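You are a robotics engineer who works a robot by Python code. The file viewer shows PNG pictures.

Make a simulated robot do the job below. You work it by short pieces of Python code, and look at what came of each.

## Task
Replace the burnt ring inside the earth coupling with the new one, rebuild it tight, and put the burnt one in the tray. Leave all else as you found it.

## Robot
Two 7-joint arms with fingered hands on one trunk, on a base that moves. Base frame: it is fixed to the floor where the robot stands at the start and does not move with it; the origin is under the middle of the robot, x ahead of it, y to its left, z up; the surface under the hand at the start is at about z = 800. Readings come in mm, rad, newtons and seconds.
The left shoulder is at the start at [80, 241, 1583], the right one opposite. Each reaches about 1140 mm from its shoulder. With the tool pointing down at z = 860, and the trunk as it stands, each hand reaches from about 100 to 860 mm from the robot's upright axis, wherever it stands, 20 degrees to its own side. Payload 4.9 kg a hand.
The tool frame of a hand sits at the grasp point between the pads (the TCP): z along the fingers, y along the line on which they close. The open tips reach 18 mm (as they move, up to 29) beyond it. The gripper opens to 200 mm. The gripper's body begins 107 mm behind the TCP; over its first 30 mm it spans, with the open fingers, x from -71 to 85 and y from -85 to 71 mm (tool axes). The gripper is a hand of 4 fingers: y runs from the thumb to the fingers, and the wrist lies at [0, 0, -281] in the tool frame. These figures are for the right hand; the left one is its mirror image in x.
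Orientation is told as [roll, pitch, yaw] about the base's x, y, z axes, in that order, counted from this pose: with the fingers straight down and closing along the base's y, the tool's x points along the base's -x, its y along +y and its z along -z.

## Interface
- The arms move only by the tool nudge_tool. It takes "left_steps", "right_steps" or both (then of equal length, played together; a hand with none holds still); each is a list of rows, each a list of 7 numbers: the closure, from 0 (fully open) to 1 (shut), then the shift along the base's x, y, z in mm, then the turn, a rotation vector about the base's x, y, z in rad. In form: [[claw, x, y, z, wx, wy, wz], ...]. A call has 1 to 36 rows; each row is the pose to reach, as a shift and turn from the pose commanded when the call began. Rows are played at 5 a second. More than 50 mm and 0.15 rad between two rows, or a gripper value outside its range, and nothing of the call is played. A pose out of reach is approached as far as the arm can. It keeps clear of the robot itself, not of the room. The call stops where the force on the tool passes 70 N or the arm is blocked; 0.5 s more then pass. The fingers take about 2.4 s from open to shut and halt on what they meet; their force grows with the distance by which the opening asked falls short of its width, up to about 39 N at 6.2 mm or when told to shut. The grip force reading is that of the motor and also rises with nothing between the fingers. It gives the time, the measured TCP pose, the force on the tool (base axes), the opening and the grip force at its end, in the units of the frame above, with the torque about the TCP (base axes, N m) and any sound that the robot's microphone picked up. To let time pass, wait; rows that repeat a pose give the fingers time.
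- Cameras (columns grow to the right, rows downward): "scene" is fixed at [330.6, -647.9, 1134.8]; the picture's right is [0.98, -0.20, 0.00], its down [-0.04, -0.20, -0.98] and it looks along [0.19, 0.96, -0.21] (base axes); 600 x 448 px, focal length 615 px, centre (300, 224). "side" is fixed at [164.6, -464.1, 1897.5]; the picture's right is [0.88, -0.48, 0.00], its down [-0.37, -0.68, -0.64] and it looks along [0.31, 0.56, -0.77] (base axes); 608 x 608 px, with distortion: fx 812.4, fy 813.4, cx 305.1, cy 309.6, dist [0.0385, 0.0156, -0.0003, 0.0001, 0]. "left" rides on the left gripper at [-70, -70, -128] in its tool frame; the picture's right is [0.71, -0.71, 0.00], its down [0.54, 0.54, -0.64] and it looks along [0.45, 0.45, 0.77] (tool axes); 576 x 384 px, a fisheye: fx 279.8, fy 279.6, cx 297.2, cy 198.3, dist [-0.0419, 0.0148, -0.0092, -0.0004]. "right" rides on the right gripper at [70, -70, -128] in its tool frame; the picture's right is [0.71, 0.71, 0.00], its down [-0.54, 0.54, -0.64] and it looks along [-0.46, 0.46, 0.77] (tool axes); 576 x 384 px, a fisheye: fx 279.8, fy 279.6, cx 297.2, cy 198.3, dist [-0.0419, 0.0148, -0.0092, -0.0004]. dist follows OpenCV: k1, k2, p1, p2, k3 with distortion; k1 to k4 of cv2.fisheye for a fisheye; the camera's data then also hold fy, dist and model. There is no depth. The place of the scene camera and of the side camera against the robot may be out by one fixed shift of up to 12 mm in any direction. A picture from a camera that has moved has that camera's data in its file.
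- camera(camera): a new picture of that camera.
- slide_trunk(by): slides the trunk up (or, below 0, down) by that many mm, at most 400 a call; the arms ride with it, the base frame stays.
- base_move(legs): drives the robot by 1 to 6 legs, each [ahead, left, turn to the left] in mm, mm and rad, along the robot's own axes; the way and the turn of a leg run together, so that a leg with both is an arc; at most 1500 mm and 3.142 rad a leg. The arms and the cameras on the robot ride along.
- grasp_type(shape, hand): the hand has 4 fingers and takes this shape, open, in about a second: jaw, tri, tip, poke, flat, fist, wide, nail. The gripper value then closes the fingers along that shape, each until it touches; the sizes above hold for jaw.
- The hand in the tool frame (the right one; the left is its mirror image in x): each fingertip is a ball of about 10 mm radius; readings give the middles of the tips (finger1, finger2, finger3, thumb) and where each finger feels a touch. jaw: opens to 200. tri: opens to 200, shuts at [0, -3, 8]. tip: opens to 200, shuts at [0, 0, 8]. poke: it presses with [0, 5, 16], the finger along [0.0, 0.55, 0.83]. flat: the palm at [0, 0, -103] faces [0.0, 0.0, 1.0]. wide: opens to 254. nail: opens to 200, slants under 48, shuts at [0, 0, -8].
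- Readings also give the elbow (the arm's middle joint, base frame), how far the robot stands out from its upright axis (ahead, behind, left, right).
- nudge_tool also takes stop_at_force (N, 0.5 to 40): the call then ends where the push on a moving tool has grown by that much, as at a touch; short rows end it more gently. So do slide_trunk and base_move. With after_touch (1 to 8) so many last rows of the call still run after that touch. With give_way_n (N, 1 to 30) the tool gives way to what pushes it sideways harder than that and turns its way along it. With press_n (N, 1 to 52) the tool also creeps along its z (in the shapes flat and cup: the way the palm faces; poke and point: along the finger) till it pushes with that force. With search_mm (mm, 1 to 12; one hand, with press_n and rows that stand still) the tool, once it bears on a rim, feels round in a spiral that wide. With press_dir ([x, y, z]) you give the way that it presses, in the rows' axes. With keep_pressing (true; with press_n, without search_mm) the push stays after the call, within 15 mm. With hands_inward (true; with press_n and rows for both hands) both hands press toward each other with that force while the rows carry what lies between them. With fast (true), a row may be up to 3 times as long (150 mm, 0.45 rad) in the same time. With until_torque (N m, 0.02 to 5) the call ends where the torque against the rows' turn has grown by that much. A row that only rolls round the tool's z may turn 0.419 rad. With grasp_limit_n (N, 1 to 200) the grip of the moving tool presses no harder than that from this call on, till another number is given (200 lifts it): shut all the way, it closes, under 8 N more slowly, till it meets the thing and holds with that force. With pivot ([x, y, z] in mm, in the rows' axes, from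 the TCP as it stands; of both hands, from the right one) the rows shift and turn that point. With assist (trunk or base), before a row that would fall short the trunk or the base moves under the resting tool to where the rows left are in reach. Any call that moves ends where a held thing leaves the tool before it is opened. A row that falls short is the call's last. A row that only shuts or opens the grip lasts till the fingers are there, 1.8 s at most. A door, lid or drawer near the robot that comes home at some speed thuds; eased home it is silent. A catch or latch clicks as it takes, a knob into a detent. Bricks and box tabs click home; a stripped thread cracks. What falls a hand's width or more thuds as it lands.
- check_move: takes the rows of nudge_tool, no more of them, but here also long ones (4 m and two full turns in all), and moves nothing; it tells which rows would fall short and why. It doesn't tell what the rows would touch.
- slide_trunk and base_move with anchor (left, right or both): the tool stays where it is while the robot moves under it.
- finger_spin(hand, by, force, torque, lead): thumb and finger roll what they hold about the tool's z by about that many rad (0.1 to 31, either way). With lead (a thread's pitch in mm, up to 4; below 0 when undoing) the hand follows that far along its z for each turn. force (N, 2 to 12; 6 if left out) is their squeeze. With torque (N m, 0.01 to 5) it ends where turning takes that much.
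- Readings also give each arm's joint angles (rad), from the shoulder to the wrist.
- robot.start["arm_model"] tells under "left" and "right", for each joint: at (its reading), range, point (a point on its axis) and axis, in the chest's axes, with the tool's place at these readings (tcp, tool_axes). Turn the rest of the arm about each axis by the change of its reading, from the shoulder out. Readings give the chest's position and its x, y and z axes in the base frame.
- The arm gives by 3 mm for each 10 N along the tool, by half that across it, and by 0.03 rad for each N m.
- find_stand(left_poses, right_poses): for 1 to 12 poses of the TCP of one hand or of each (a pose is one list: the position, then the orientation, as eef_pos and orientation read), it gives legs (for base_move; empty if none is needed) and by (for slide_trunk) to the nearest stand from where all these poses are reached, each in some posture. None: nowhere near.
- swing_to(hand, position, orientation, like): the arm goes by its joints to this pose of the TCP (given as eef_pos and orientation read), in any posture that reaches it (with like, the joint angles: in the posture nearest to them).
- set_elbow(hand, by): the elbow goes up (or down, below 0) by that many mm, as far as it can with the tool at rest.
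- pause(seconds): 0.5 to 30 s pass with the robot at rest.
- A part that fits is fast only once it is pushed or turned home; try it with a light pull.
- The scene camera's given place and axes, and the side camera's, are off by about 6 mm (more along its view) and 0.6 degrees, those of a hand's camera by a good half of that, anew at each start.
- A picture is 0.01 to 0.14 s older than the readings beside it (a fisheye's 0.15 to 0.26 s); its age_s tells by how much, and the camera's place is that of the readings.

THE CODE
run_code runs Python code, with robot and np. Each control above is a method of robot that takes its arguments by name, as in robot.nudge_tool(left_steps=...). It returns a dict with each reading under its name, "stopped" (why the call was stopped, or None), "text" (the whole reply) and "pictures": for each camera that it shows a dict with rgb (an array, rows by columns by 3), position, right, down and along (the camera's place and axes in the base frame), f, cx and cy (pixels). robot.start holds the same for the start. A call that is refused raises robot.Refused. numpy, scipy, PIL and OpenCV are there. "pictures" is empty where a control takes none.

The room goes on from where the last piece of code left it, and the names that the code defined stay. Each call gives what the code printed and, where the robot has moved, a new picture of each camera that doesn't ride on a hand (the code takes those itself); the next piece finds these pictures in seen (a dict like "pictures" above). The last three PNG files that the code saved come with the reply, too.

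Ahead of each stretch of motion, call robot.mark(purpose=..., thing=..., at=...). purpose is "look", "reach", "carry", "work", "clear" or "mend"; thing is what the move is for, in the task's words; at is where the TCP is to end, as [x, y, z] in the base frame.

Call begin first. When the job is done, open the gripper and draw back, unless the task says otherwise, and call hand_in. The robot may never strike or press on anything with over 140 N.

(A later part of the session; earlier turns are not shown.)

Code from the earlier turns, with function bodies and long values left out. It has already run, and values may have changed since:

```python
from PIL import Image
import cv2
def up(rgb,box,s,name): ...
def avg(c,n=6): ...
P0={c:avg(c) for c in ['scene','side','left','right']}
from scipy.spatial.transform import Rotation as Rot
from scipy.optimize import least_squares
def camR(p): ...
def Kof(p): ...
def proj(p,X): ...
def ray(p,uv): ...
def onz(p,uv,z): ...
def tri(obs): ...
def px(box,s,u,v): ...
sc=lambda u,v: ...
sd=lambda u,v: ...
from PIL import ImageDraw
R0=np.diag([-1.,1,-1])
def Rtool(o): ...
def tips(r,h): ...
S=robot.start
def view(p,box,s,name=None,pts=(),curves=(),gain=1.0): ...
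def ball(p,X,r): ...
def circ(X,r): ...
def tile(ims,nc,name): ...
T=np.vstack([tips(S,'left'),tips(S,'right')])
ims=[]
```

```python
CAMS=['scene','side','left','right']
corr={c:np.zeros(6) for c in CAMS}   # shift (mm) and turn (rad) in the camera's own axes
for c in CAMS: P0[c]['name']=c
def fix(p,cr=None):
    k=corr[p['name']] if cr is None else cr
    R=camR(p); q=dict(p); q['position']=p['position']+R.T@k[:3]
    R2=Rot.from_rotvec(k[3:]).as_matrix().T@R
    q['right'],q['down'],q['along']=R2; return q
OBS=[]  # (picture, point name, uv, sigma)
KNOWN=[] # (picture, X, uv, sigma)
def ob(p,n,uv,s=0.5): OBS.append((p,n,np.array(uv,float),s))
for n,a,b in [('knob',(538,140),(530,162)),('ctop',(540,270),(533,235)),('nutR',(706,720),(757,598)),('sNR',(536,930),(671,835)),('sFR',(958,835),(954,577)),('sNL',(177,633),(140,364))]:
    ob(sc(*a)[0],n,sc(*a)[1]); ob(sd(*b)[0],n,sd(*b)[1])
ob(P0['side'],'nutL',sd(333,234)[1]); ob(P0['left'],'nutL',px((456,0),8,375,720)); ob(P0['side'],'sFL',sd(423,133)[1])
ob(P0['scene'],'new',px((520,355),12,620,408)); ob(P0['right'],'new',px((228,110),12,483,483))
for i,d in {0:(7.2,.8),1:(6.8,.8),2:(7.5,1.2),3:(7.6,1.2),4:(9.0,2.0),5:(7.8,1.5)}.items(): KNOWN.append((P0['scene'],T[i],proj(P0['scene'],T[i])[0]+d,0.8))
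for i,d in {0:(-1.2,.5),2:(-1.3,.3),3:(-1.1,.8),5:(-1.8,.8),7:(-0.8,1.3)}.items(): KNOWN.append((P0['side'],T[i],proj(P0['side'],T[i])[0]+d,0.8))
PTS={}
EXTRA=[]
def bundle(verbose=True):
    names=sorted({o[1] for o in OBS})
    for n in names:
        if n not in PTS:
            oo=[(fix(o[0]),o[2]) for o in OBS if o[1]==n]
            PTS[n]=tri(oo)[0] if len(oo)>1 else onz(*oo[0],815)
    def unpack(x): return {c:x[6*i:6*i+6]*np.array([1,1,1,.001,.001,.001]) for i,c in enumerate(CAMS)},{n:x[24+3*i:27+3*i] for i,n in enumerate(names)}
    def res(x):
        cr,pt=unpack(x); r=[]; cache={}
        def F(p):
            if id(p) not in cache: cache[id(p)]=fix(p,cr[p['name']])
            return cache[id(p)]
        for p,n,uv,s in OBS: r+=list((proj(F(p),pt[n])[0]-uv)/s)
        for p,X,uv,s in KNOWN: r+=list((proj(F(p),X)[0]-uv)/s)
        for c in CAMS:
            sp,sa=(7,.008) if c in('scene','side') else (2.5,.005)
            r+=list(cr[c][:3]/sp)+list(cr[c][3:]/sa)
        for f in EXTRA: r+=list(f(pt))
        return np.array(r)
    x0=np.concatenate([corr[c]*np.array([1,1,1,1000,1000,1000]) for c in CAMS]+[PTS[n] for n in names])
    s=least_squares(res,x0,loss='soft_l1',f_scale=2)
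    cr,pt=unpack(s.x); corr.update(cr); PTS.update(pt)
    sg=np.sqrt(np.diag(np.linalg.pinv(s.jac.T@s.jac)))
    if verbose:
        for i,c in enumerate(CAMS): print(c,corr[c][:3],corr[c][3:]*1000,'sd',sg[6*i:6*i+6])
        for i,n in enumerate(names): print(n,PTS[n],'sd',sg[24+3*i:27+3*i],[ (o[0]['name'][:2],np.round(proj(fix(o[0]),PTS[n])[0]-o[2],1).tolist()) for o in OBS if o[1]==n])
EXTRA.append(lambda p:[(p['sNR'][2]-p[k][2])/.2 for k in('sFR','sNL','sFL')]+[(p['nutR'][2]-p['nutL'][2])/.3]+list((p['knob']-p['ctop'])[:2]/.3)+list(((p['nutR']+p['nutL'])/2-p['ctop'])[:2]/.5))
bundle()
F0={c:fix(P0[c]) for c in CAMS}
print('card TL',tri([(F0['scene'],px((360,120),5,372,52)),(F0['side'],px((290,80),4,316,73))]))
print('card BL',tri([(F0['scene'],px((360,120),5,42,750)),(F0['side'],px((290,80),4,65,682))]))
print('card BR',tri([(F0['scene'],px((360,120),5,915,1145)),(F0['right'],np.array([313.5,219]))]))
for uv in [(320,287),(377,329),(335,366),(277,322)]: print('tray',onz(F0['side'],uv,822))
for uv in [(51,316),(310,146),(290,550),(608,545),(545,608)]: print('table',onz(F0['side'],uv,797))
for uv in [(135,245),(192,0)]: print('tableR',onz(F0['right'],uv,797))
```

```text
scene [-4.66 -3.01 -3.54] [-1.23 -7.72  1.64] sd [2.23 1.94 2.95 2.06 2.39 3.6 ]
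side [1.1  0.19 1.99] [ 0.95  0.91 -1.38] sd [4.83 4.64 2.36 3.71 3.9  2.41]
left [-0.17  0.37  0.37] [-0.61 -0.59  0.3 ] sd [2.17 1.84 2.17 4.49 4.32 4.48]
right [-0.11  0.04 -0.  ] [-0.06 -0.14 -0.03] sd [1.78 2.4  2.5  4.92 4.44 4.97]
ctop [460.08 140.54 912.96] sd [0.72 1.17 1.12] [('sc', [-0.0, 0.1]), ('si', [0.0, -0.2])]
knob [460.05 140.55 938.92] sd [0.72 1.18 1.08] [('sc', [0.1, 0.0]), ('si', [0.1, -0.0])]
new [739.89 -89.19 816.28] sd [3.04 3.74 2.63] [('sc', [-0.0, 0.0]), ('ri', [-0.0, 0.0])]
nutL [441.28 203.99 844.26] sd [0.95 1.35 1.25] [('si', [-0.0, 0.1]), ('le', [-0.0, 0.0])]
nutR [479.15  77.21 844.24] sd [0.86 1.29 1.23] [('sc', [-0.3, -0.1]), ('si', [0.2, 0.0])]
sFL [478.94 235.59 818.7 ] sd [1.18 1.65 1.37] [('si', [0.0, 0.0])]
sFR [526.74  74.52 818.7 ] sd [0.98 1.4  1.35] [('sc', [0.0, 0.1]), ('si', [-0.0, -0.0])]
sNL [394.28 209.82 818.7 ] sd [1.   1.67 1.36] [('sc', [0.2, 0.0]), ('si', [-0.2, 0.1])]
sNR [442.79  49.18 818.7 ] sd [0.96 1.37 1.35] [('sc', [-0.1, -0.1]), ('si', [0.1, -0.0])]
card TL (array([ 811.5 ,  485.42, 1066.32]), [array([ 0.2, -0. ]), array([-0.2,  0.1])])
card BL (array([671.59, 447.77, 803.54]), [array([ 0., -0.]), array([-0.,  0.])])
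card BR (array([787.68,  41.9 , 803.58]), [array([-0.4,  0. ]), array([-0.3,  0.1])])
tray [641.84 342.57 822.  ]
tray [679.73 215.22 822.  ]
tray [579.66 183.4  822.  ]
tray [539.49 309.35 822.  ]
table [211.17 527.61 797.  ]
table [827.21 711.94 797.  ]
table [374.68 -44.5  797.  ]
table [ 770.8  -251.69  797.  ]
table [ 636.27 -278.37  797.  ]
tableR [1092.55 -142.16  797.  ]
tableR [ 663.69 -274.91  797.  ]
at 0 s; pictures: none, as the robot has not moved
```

```python
C=PTS['ctop'][:2].copy()
dv=PTS['nutL'][:2]-PTS['nutR'][:2]; V=dv/np.linalg.norm(dv); U=np.array([V[1],-V[0]]); print(U,V,np.degrees(np.arctan2(U[1],U[0])),np.linalg.norm(dv))
def uv2(u,v,z): return np.r_[C+u*U+v*V,z]
last=dict(S)
LOG=[]
def show(r,h='left'):
    global last
    last=r; LOG.append({k:v for k,v in r.items() if k!='pictures'})
    print('t',r.get('t'),'stopped',r.get('stopped'))
    print(' pos',r[h+'_eef_pos'],'ori',r[h+'_orientation'],'F',r[h+'_contact_force'],'M',r[h+'_moment'])
    print(' open',r[h+'_opening'],'grip',r[h+'_finger_force'],'tips',r[h+'_fingertips'])
    known={'stopped','text','t','pictures','trunk travel left (down, up)','robot x, y, heading','stands out','chest position','chest axes'}|{a+b for a in('left','right') for b in['_eef_pos','_orientation','_contact_force','_moment','_opening','_finger_force','_shape','_fingertips','_joint angles','_elbow']}
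    for k in r:
        if k not in known: print('  ',k,':',r[k])
    return r
def plan(h,wps,claw0,step=38.,rstep=0.12,blend=0,n=None,hold=0,level=True):
    """wps: list of (pos, yaw, claw); smooth rows from the measured pose"""
    p0=np.array(last[h+'_eef_pos']); o0=np.array(last[h+'_orientation']); Rm=Rot.from_euler('xyz',o0)
    Q=[np.r_[p0,o0[2],claw0]]+[np.r_[w[0],w[1],w[2]] for w in wps]; Q=np.array(Q,float)
    L=np.array([max(np.linalg.norm((b-a)[:3])/step,abs((b-a)[3])/rstep,abs((b-a)[4])/0.085,1e-3) for a,b in zip(Q[:-1],Q[1:])])
    s=np.r_[0,np.cumsum(L)]; N=600; g=np.linspace(0,s[-1],N)
    D=np.stack([np.interp(g,s,Q[:,i]) for i in range(5)],1)
    if blend>0 and len(wps)>1:
        k=max(1,int(blend/step/s[-1]*N)); k=min(k,N//3)
        E=np.vstack([2*D[0]-D[k:0:-1],D,2*D[-1]-D[-2:-k-2:-1]])
        w=np.hanning(2*k+3)[1:-1]; w/=w.sum()
        D=np.stack([np.convolve(E[:,i],w,'valid') for i in range(5)],1)
    if n is None: n=int(np.ceil(s[-1]+2))
    t=np.linspace(0,1,1001); a=min(0.5,2.0/n); vel=np.minimum(1,np.minimum(t,1-t)/a); pr=np.cumsum(vel); pr=(pr-pr[0])/(pr[-1]-pr[0])
    rows=[]
    for i in range(1,n+1):
        f=np.interp(i/n,t,pr); q=np.array([np.interp(f*s[-1],g,D[:,j]) for j in range(5)])
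        tl=o0[:2]*(1-f) if level else o0[:2]
        rv=(Rot.from_euler('xyz',[tl[0],tl[1],q[3]])*Rm.inv()).as_rotvec()
        rows.append([float(np.clip(q[4],0,1))]+[float(x) for x in q[:3]-p0]+[float(x) for x in rv])
    return rows+[rows[-1]]*hold
YAW=np.arctan2(U[1],U[0])+np.pi/4
def chk(h,wps):
    p0=np.array(last[h+'_eef_pos']); y0=last[h+'_orientation'][2]
    r=robot.check_move(**{h+'_steps':[[0.0]+list(map(float,np.array(w[0])-p0))+[0,0,float(w[1]-y0)] for w in wps]}); print(r['text'])
chk('left',[(uv2(0,66,960),YAW),(uv2(0,66,838),YAW),(uv2(0,66,980),YAW),(uv2(0,-66,980),YAW),(uv2(0,-66,838),YAW),(uv2(0,0,930),YAW),(uv2(0,0,1000),YAW),(uv2(0,0,1040),YAW),(uv2(0,0,1060),YAW),(uv2(100,350,1000),YAW),(uv2(100,350,815),YAW),(uv2(-60,200,815),YAW),(uv2(178,74,830),YAW),(uv2(202,-300,900),YAW),(uv2(202,-300,818),YAW)])
```

```text
[0.96 0.29] [-0.29  0.96] 16.629443431563534 132.31323499275592
left hand would fall short: row 14, 15 (row 14: the arm would meet the other arm; short by 77.0 mm and 0.0 rad; the last pose is in reach with the trunk moved by -400.0 mm; with assist the robot looks for a place from which the rows are in reach)
left fingertips at the last pose, as now bent (base frame): [[791.0, 7.0, 811.0], [642.0, -37.0, 811.0], [686.0, -186.0, 811.0], [835.0, -142.0, 811.0]]
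at 0 s; pictures: scene, side
```

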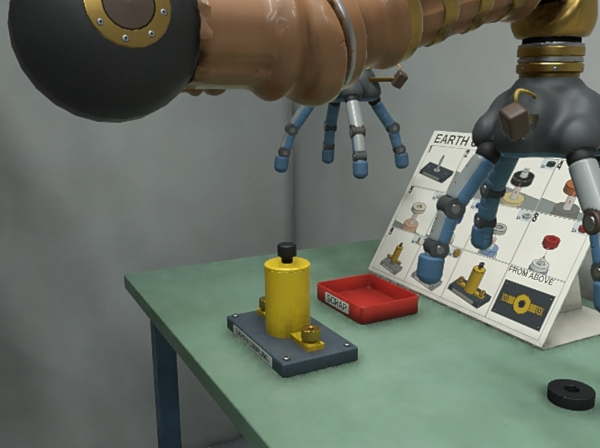

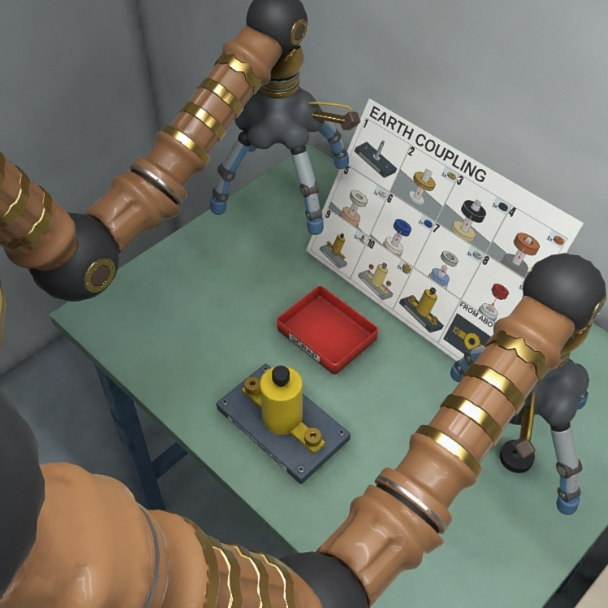

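```python
tgt=np.r_[PTS['nutL'][:2],960]
robot.mark(purpose='reach',thing='left thumb nut of the earth coupling',at=[float(x) for x in np.r_[PTS['nutL'][:2],838]])
r=show(robot.grasp_type(shape='tip',hand='left'))
def snap(c,n=3):
    p=avg(c,n); p['name']=c; return p
P1={c:snap(c) for c in ['scene','left']}; R1=r
view(P1['scene'],(230,40,470,220),5,'a.png')
view(P1['left'],(0,0,576,384),2,'b.png')
```

```text
t 0.9 stopped None
 pos [610.6, 421.7, 1019.1] ori [-0.002, 0.001, 0.0] F [-0.3, -0.2, 0.1] M [0.05, 0.02, -0.01]
 open 200.1 grip 0.1 tips [[-144.0, -0.3, -11.9], [-0.1, 110.2, 8.3], [143.8, 0.2, -12.0], [-0.4, -109.7, 7.7]]
at 1 s; pictures: scene, side, a.png, b.png
```

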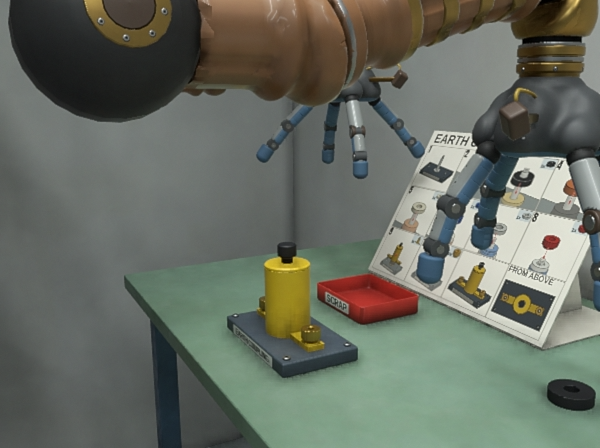

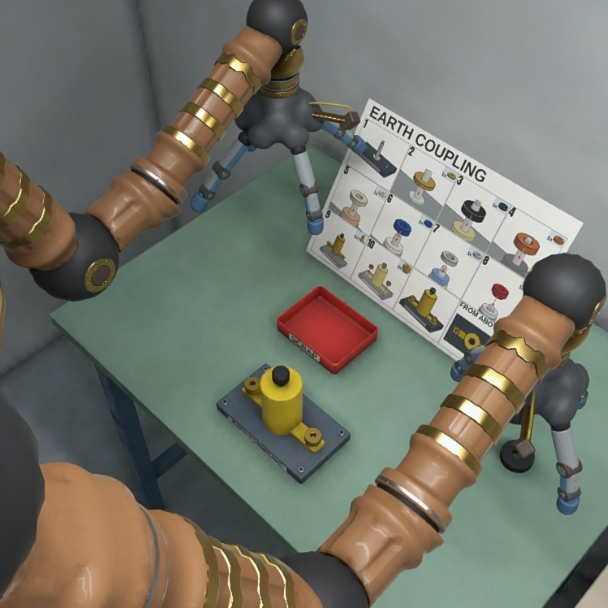

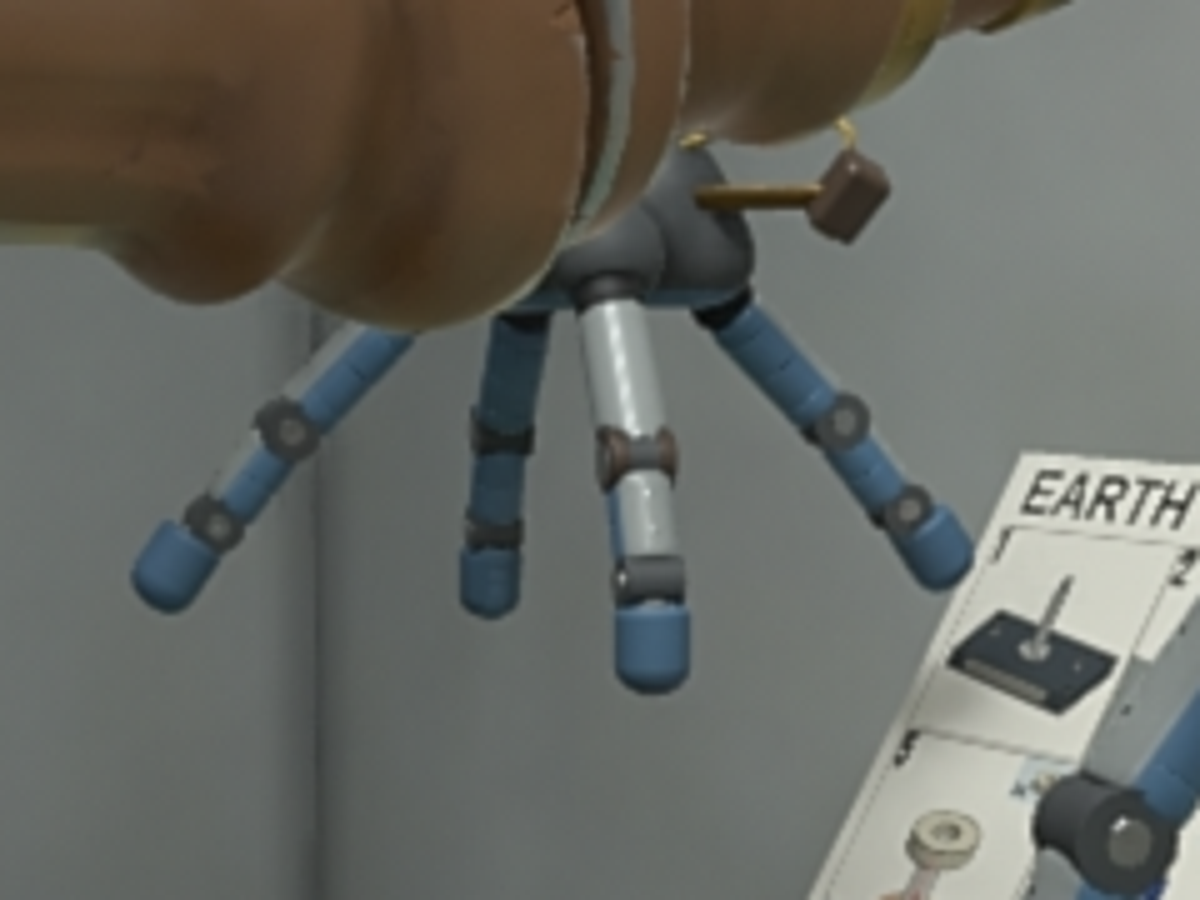

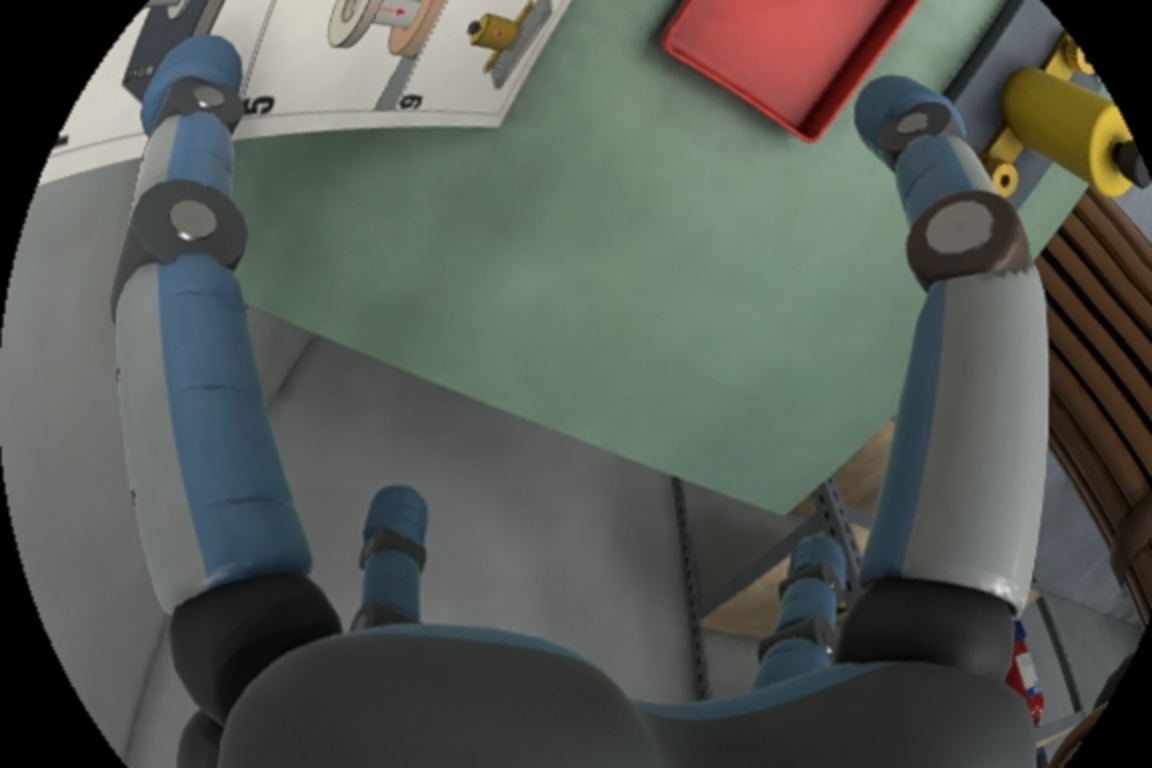

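```python
claw={'left':0.0,'right':0.0}
def go(h,wps,verbose=True,step=38.,rstep=0.12,blend=0,n=None,hold=0,level=True,**kw):
    rows=plan(h,wps,claw[h],step=step,rstep=rstep,blend=blend,n=n,hold=hold,level=level)
    r=robot.nudge_tool(**{h+'_steps':rows},**kw); claw[h]=rows[-1][0]
    return show(r,h)
r=go('left',[(np.r_[PTS['nutL'][:2],965],YAW,0.775)])
print(r['text'])
P2={c:snap(c) for c in ['scene','side','left']}; R2=r
F=fix(P2['left'])
view(F,(0,0,576,384),2,'a.png',pts=[PTS[k] for k in ['nutL','nutR','knob','sNL','sNR','sFL','sFR']])
view(fix(P2['scene']),(130,60,430,390),4,'b.png',pts=tips(r,'left'))
```

```text
t 4.5 stopped None
 pos [440.0, 205.3, 966.8] ori [0.002, -0.003, 1.075] F [-0.3, -0.1, -0.2] M [-0.01, 0.03, -0.03]
 open 43.9 grip 0.0 tips [[-141.0, 0.1, -8.8], [-0.6, 24.2, 3.9], [140.4, 0.4, -7.6], [-0.6, -27.7, 5.4]]
   left joints allow a turn about the tool's z of : [6.283, -0.175]
t: 4.5
left_eef_pos: [440.0, 205.3, 966.8]
left_orientation: [0.002, -0.003, 1.075]
left_contact_force: [-0.3, -0.1, -0.2]
left_moment: [-0.01, 0.03, -0.03]
left_opening: 43.9
left_finger_force: 0.0
left_shape: tip
left_fingertips: [[-141.0, 0.1, -8.8], [-0.6, 24.2, 3.9], [140.4, 0.4, -7.6], [-0.6, -27.7, 5.4]]
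left_joint angles: [-0.232, -0.187, 0.11, 2.129, 0.017, -1.943, 2.779]
left_elbow: [42.5, 253.8, 1138.2]
right_eef_pos: [667.5, -111.0, 975.4]
right_orientation: [-0.001, 0.001, 0.0]
right_contact_force: [0.0, 0.5, 0.6]
right_moment: [0.0, -0.03, -0.02]
right_opening: 199.9
right_finger_force: 0.0
right_shape: jaw
right_fingertips: [[108.9, -0.9, 7.9], [-0.1, 108.9, 7.4], [-109.0, 0.5, 6.7], [0.2, -109.5, 7.8]]
right_joint angles: [0.155, 0.384, -0.504, 1.52, 0.188, -1.855, -1.199]
right_elbow: [284.4, -252.8, 1182.3]
left joints allow a turn about the tool's z of: [6.283, -0.175]
trunk travel left (down, up): [-601.0, 239.0]
robot x, y, heading: [0.8, -2.3, -0.005]
stands out: [788.0, 300.0, 345.0, 330.0]
chest position: [4.6, 0.4, 1582.9]
chest axes: [[1.0, 0.0, -0.0031], [0.0, 1.0, -0.0002], [0.0031, 0.0002, 1.0]]
at 5 s; pictures: scene, side, a.png, b.png
```

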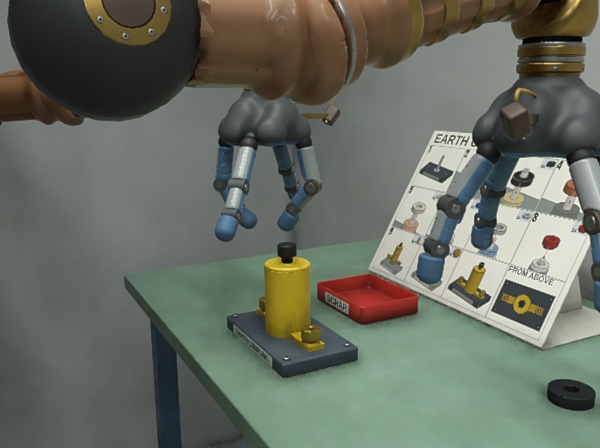

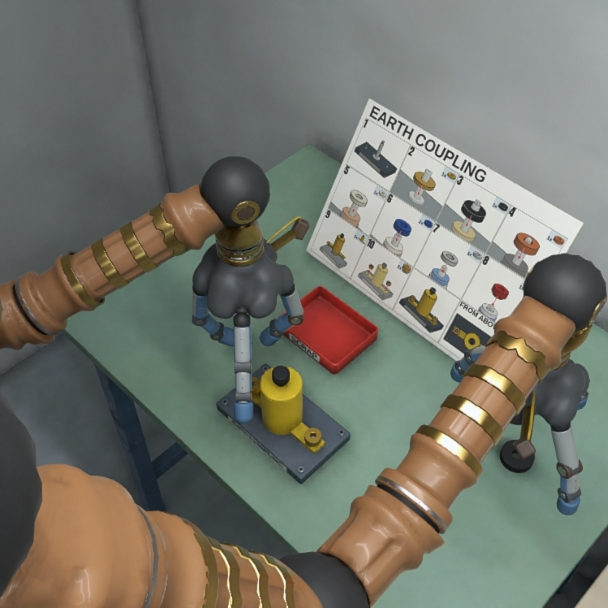

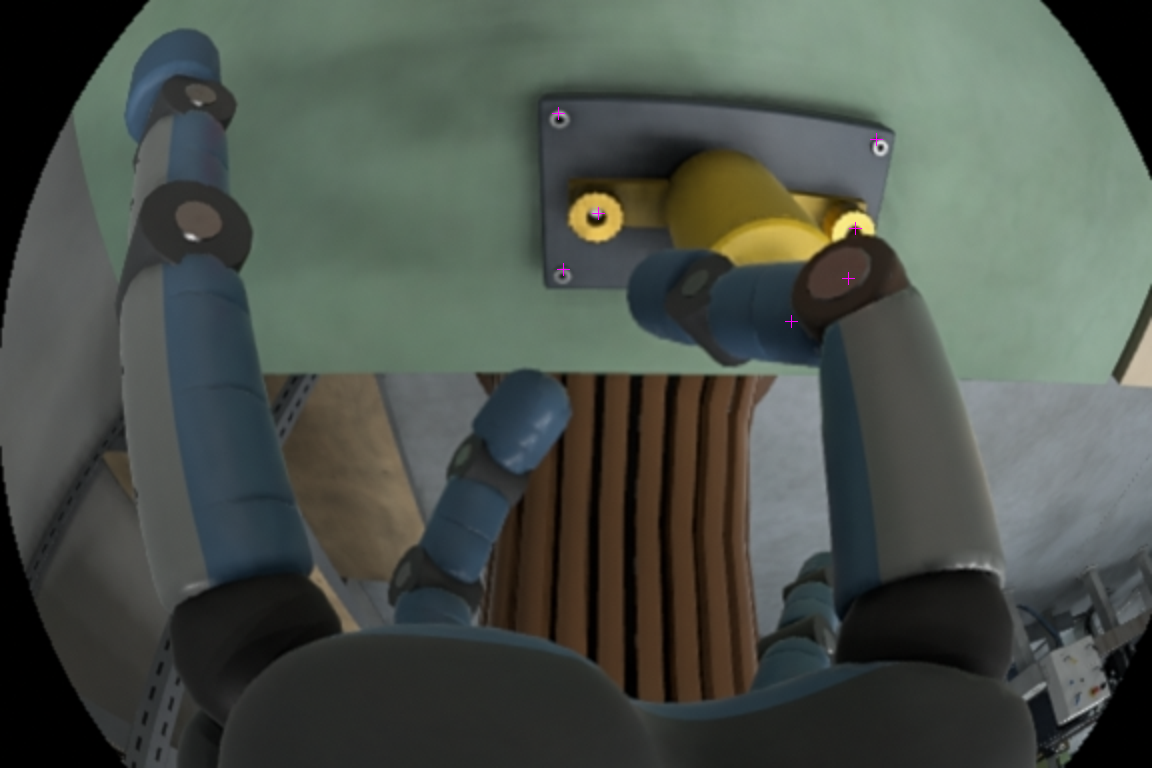

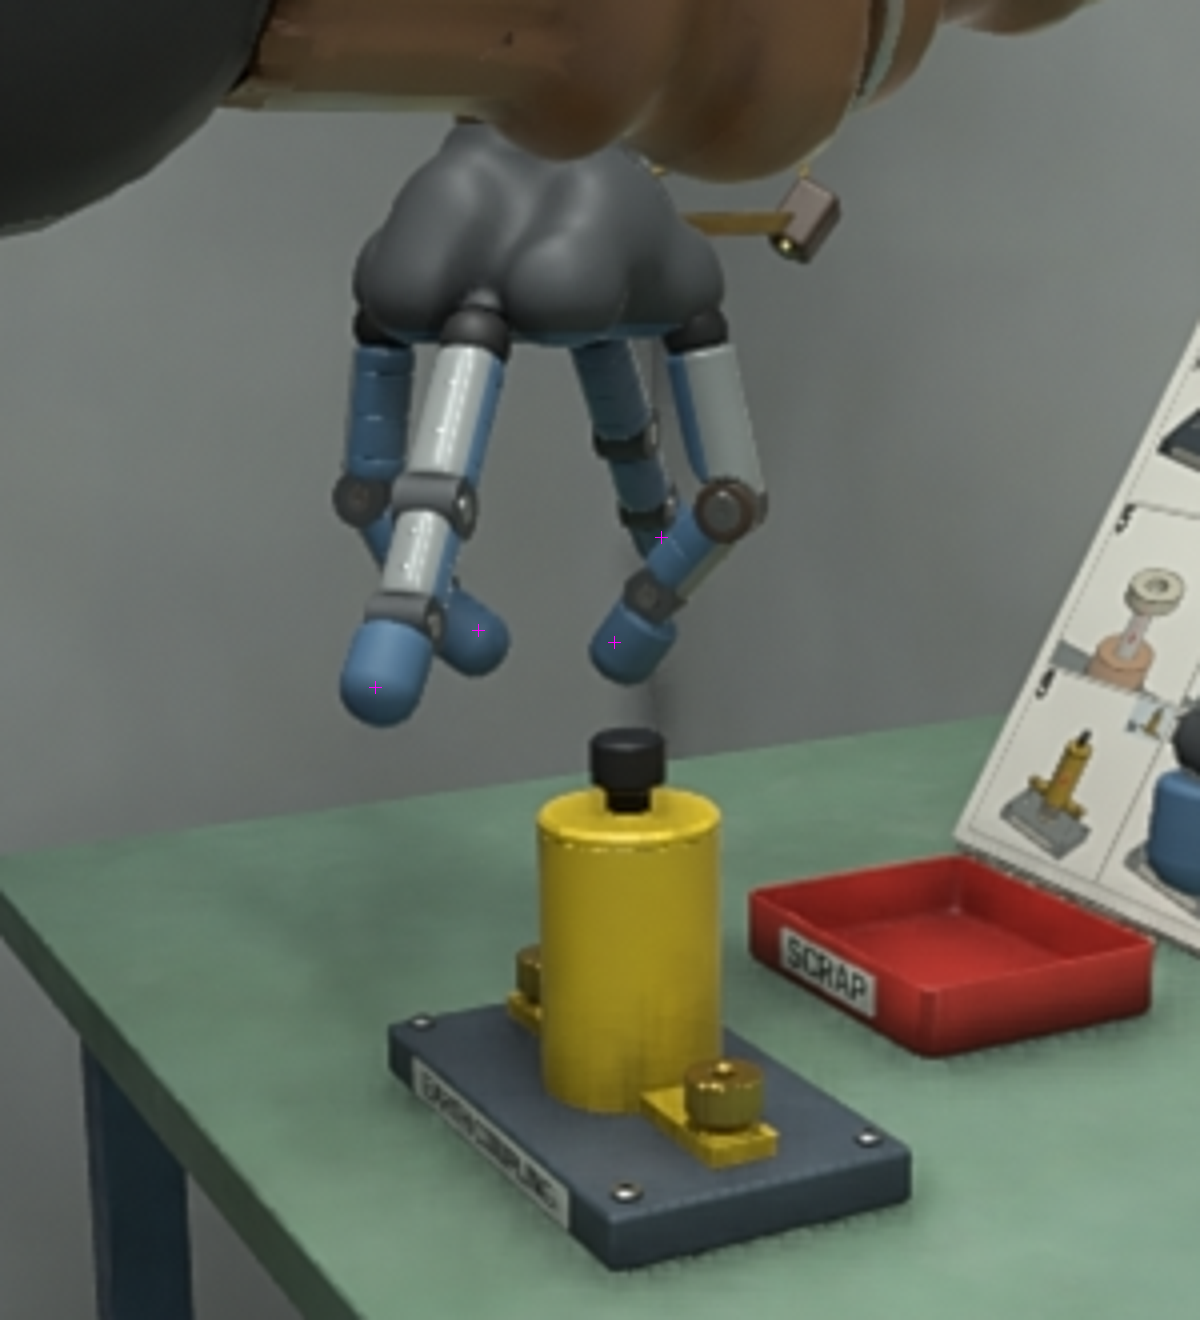

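```python
r=robot.camera(camera='left'); print(r.keys()); print(r['text'])
ims=[]
for k in ['sFL','sFR','sNL','nutL']:
    u,v=np.round(proj(fix(P2['left']),PTS[k])[0]).astype(int); print(k,(u-20,v-20))
    ims.append(view(fix(P2['left']),(u-20,v-20,u+20,v+20),14))
tile(ims,2,'a.png')
view(fix(P2['side']),(180,260,340,440),7,'b.png',pts=tips(R2,'left'))
```

```text
dict_keys(['stopped', 'text', 'taken', 'pictures'])
taken
sFL (np.int64(259), np.int64(37))
sFR (np.int64(418), np.int64(50))
sNL (np.int64(262), np.int64(115))
nutL (np.int64(279), np.int64(87))
at 5 s; pictures: a.png, b.png
```

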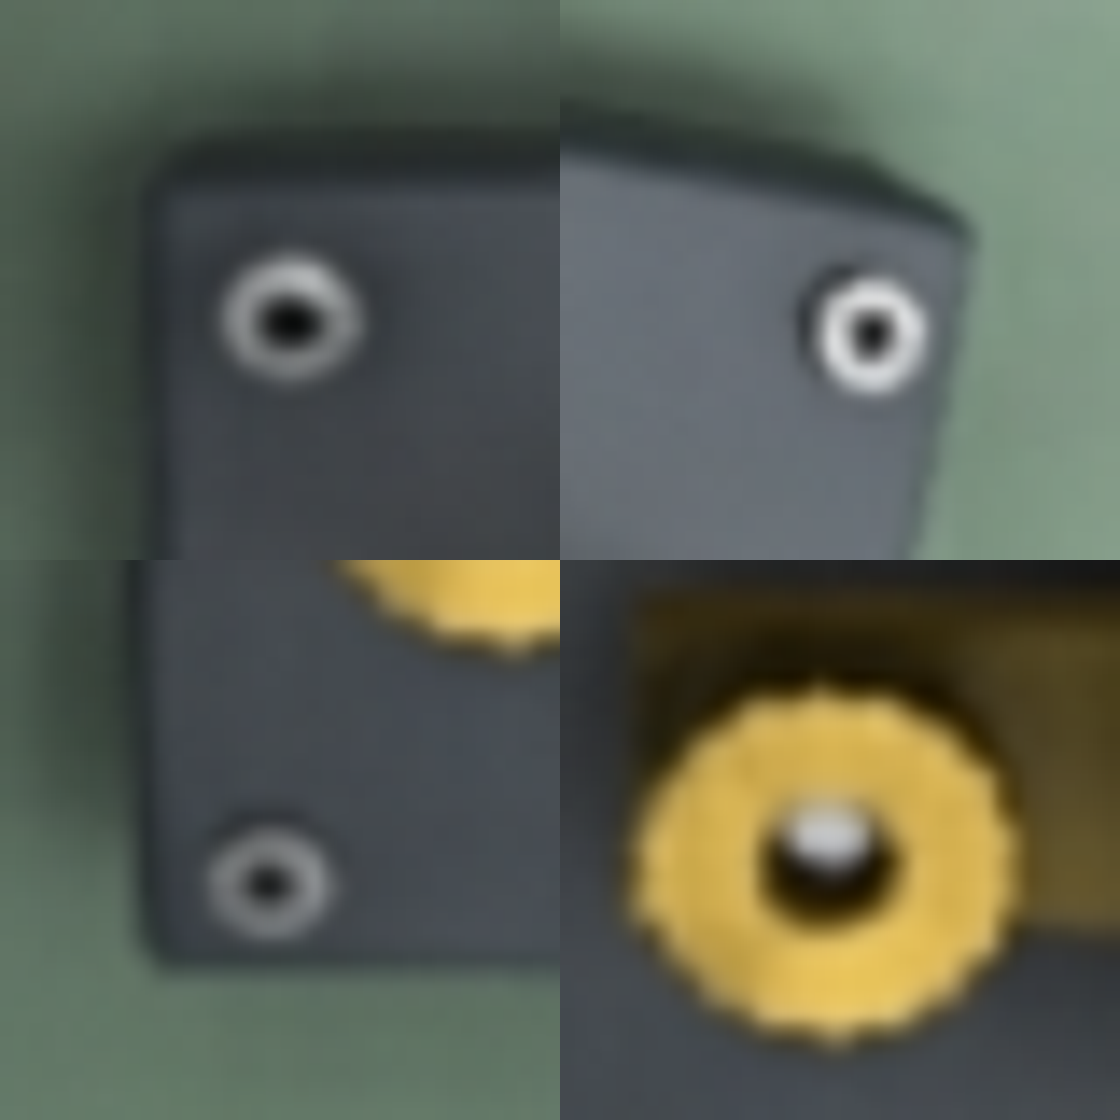

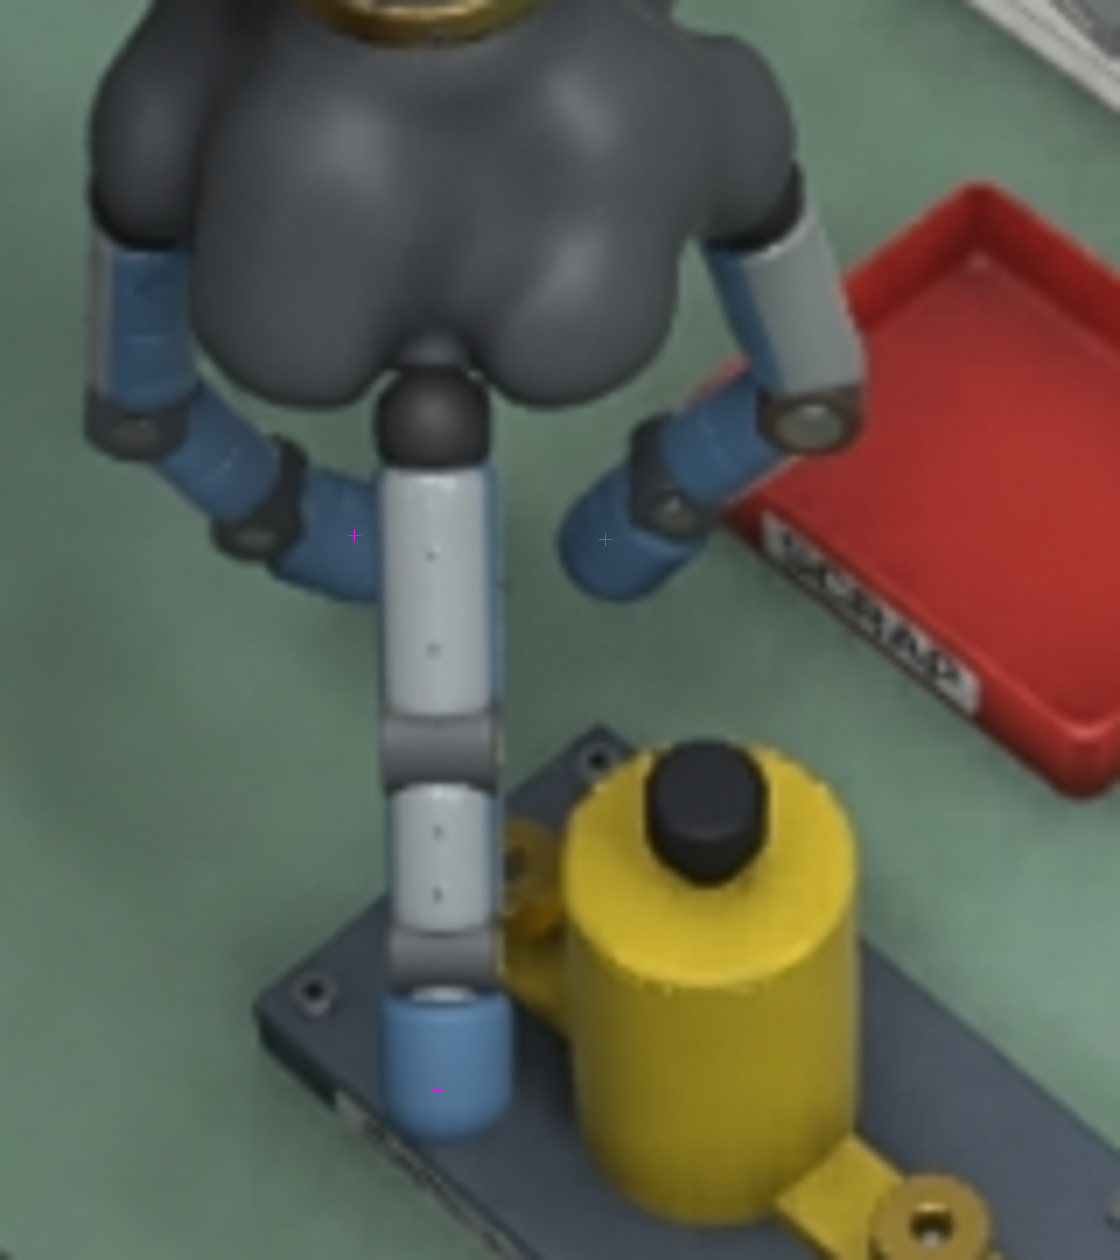

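```python
ob(P2['left'],'sFL',px((259,37),14,291,319),.25);ob(P2['left'],'sFR',px((418,50),14,871-560,334),.25);ob(P2['left'],'sNL',px((262,115),14,270,885-560),.25);ob(P2['left'],'nutL',px((279,87),14,827-560,865-560),.25)
bundle()
r=show(robot.pause(seconds=0.5))
from scipy.ndimage import map_coordinates, gaussian_filter
def fitc(p,X,r0,sign=0,w=2.5,ang=(0,360),chan=None,fixr=False,it=3,n=90):
    """fit a level circle at the height of X to picture edges; sign>0: brighter outside"""
    F=fix(p); im=p['rgb'].astype(float)
    ims=[im[...,i] for i in range(3)] if chan is None else [im@np.array(chan,float)]
    X=np.array(X,float); r=r0
    angs=ang if isinstance(ang,list) else [ang]
    t=np.concatenate([np.radians(np.arange(a,b,360/n)) for a,b in angs])
    for k in range(it):
        E=[];W=[]
        s=np.linspace(-w,w,41)
        for a in t:
            d=np.array([np.cos(a),np.sin(a),0]); Pp=X+(r+s)[:,None]*d; uv=proj(F,Pp)
            v=np.array([map_coordinates(i,[uv[:,1],uv[:,0]],order=1) for i in ims]); v=gaussian_filter(v,(0,2.5),mode='nearest')
            g=np.gradient(v,axis=1); g=np.linalg.norm(g,axis=0) if sign==0 else sign*g.sum(0)
            j=np.argmax(g)
            if 1<j<39 and g[j]>0:
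                m=np.clip(g-0.6*g[j],0,None); m[np.abs(np.arange(41)-j)>10]=0
                E.append(X+(r+(m@s)/m.sum())*d)
        E=np.array(E)
        f=lambda q:np.hypot(E[:,0]-q[0],E[:,1]-q[1])-(r0 if fixr else q[2])
        q=least_squares(f,[X[0],X[1],r],loss='cauchy',f_scale=0.25); X[:2]=q.x[:2]; r=r0 if fixr else q.x[2]
    return X,r,np.median(np.abs(f(q.x))),len(E)
print(fitc(P2['left'],PTS['nutL'],12,sign=-1,chan=[1,1,-1]))
print(fitc(P2['left'],PTS['nutL'],4,sign=1,chan=[1,0,-1],w=2))
print(fitc(P0['side'],PTS['nutR'],12,sign=-1,chan=[1,0,-1]))
print(fitc(P0['side'],PTS['ctop'],28,sign=-1,chan=[1,1,-1]))
```

```text
scene [-3.25 -3.67 -2.14] [-1.2  -9.3   5.89] sd [2.16 1.91 2.9  2.07 2.32 3.25]
side [-0.3  -1.73  0.96] [-0.82  2.18 -1.46] sd [4.65 4.51 2.4  3.61 3.73 2.28]
left [ 1.35 -1.22  1.59] [-0.48  1.16  1.39] sd [1.25 1.48 1.22 4.29 4.06 2.9 ]
right [ 0.6  -0.24  0.02] [0.31 0.78 0.17] sd [1.78 2.4  2.5  4.92 4.45 4.98]
ctop [459.82 139.72 914.02] sd [0.68 0.93 1.  ] [('sc', [-0.1, 0.2]), ('si', [0.1, -0.3])]
knob [459.79 139.71 939.93] sd [0.69 0.96 0.97] [('sc', [-0.0, 0.1]), ('si', [0.1, -0.1])]
new [738.9  -88.68 816.06] sd [3.02 3.75 2.64] [('sc', [0.0, -0.0]), ('ri', [0.0, -0.0])]
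nutL [441.26 203.27 845.06] sd [0.81 0.91 1.08] [('si', [0.0, -0.1]), ('le', [0.1, 0.4]), ('le', [0.1, -0.0])]
nutR [478.67  76.41 845.12] sd [0.8  1.15 1.08] [('sc', [-0.2, 0.2]), ('si', [0.1, -0.0])]
sFL [478.2  232.72 821.21] sd [0.76 0.91 1.01] [('si', [0.2, 0.2]), ('le', [-0.0, 0.0])]
sFR [525.13  71.14 821.26] sd [0.71 0.83 0.99] [('sc', [-0.0, -0.1]), ('si', [0.1, 0.9]), ('le', [-0.1, -0.1])]
sNL [393.64 208.13 821.16] sd [0.88 1.05 1.01] [('sc', [0.1, -0.3]), ('si', [-0.3, -0.1]), ('le', [0.1, 0.0])]
sNR [441.98  47.19 821.2 ] sd [0.89 1.1  1.  ] [('sc', [-0.1, -0.4]), ('si', [0.2, 0.1])]
t 5.1 stopped None
 pos [440.0, 205.2, 966.7] ori [0.002, -0.003, 1.075] F [-0.8, 0.0, 0.7] M [0.01, 0.0, -0.03]
 open 44.8 grip 0.1 tips [[-143.6, -0.5, -10.7], [0.3, 31.3, 8.0], [146.0, 0.7, -13.5], [-0.2, -32.0, 8.2]]
   left_mean force : [0.19, 0.03, 0.08]
   right_mean force : [0.0, 0.26, 0.15]
(array([441.21, 203.3 , 845.06]), np.float64(12.46892305471945), np.float64(0.1188462887391104), 90)
(array([441.4 , 203.26, 845.06]), np.float64(4.3922378522289796), np.float64(0.13761981692006842), 90)
(array([478.44,  77.15, 845.12]), np.float64(12.461751707894848), np.float64(0.21200936916009994), 75)
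(array([459.66, 139.97, 914.02]), np.float64(30.70649822876508), np.float64(0.12797566856235143), 84)
at 5 s; pictures: scene, side
```

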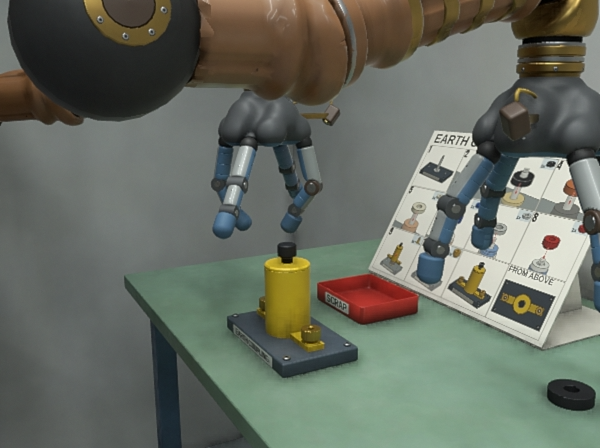

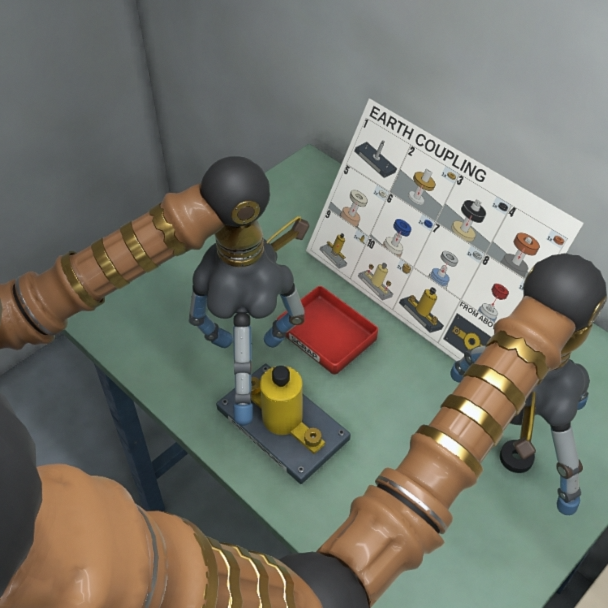

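```python
YL=YAW+0.14
r=go('left',[(np.r_[PTS['nutL'][:2],866],YL,0.79)],step=25,hold=1)
P3={c:snap(c) for c in ['scene','side','left']}; R3=r
print(r['left_joint angles'])
F=fix(P3['left'])
view(F,(130,20,510,300),3,'a.png',pts=[PTS[k] for k in ['nutL','sNL','sFL','sFR']]+list(tips(r,'left')),curves=[circ(PTS['nutL'],12.4)])
view(fix(P3['scene']),(180,190,380,390),6,'b.png',pts=tips(r,'left'))
print(fitc(P3['left'],PTS['nutL'],12.4,sign=-1,chan=[1,1,-1]))
```

```text
t 6.9 stopped None
 pos [440.5, 202.5, 864.9] ori [0.007, 0.002, 1.213] F [0.7, -0.1, 0.0] M [0.03, -0.01, 0.03]
 open 43.7 grip 0.1 tips [[-143.0, -0.1, -9.7], [0.6, 30.4, 7.2], [146.0, 0.7, -13.5], [-0.2, -31.5, 8.3]]
   left joints allow a turn about the tool's z of : [6.283, -0.175]
[-0.202, -0.213, 0.075, 1.908, 0.016, -1.698, 2.913]
(array([441.1 , 202.49, 845.06]), np.float64(12.264453712029605), np.float64(0.15586222032583752), 90)
at 7 s; pictures: scene, side, a.png, b.png
```

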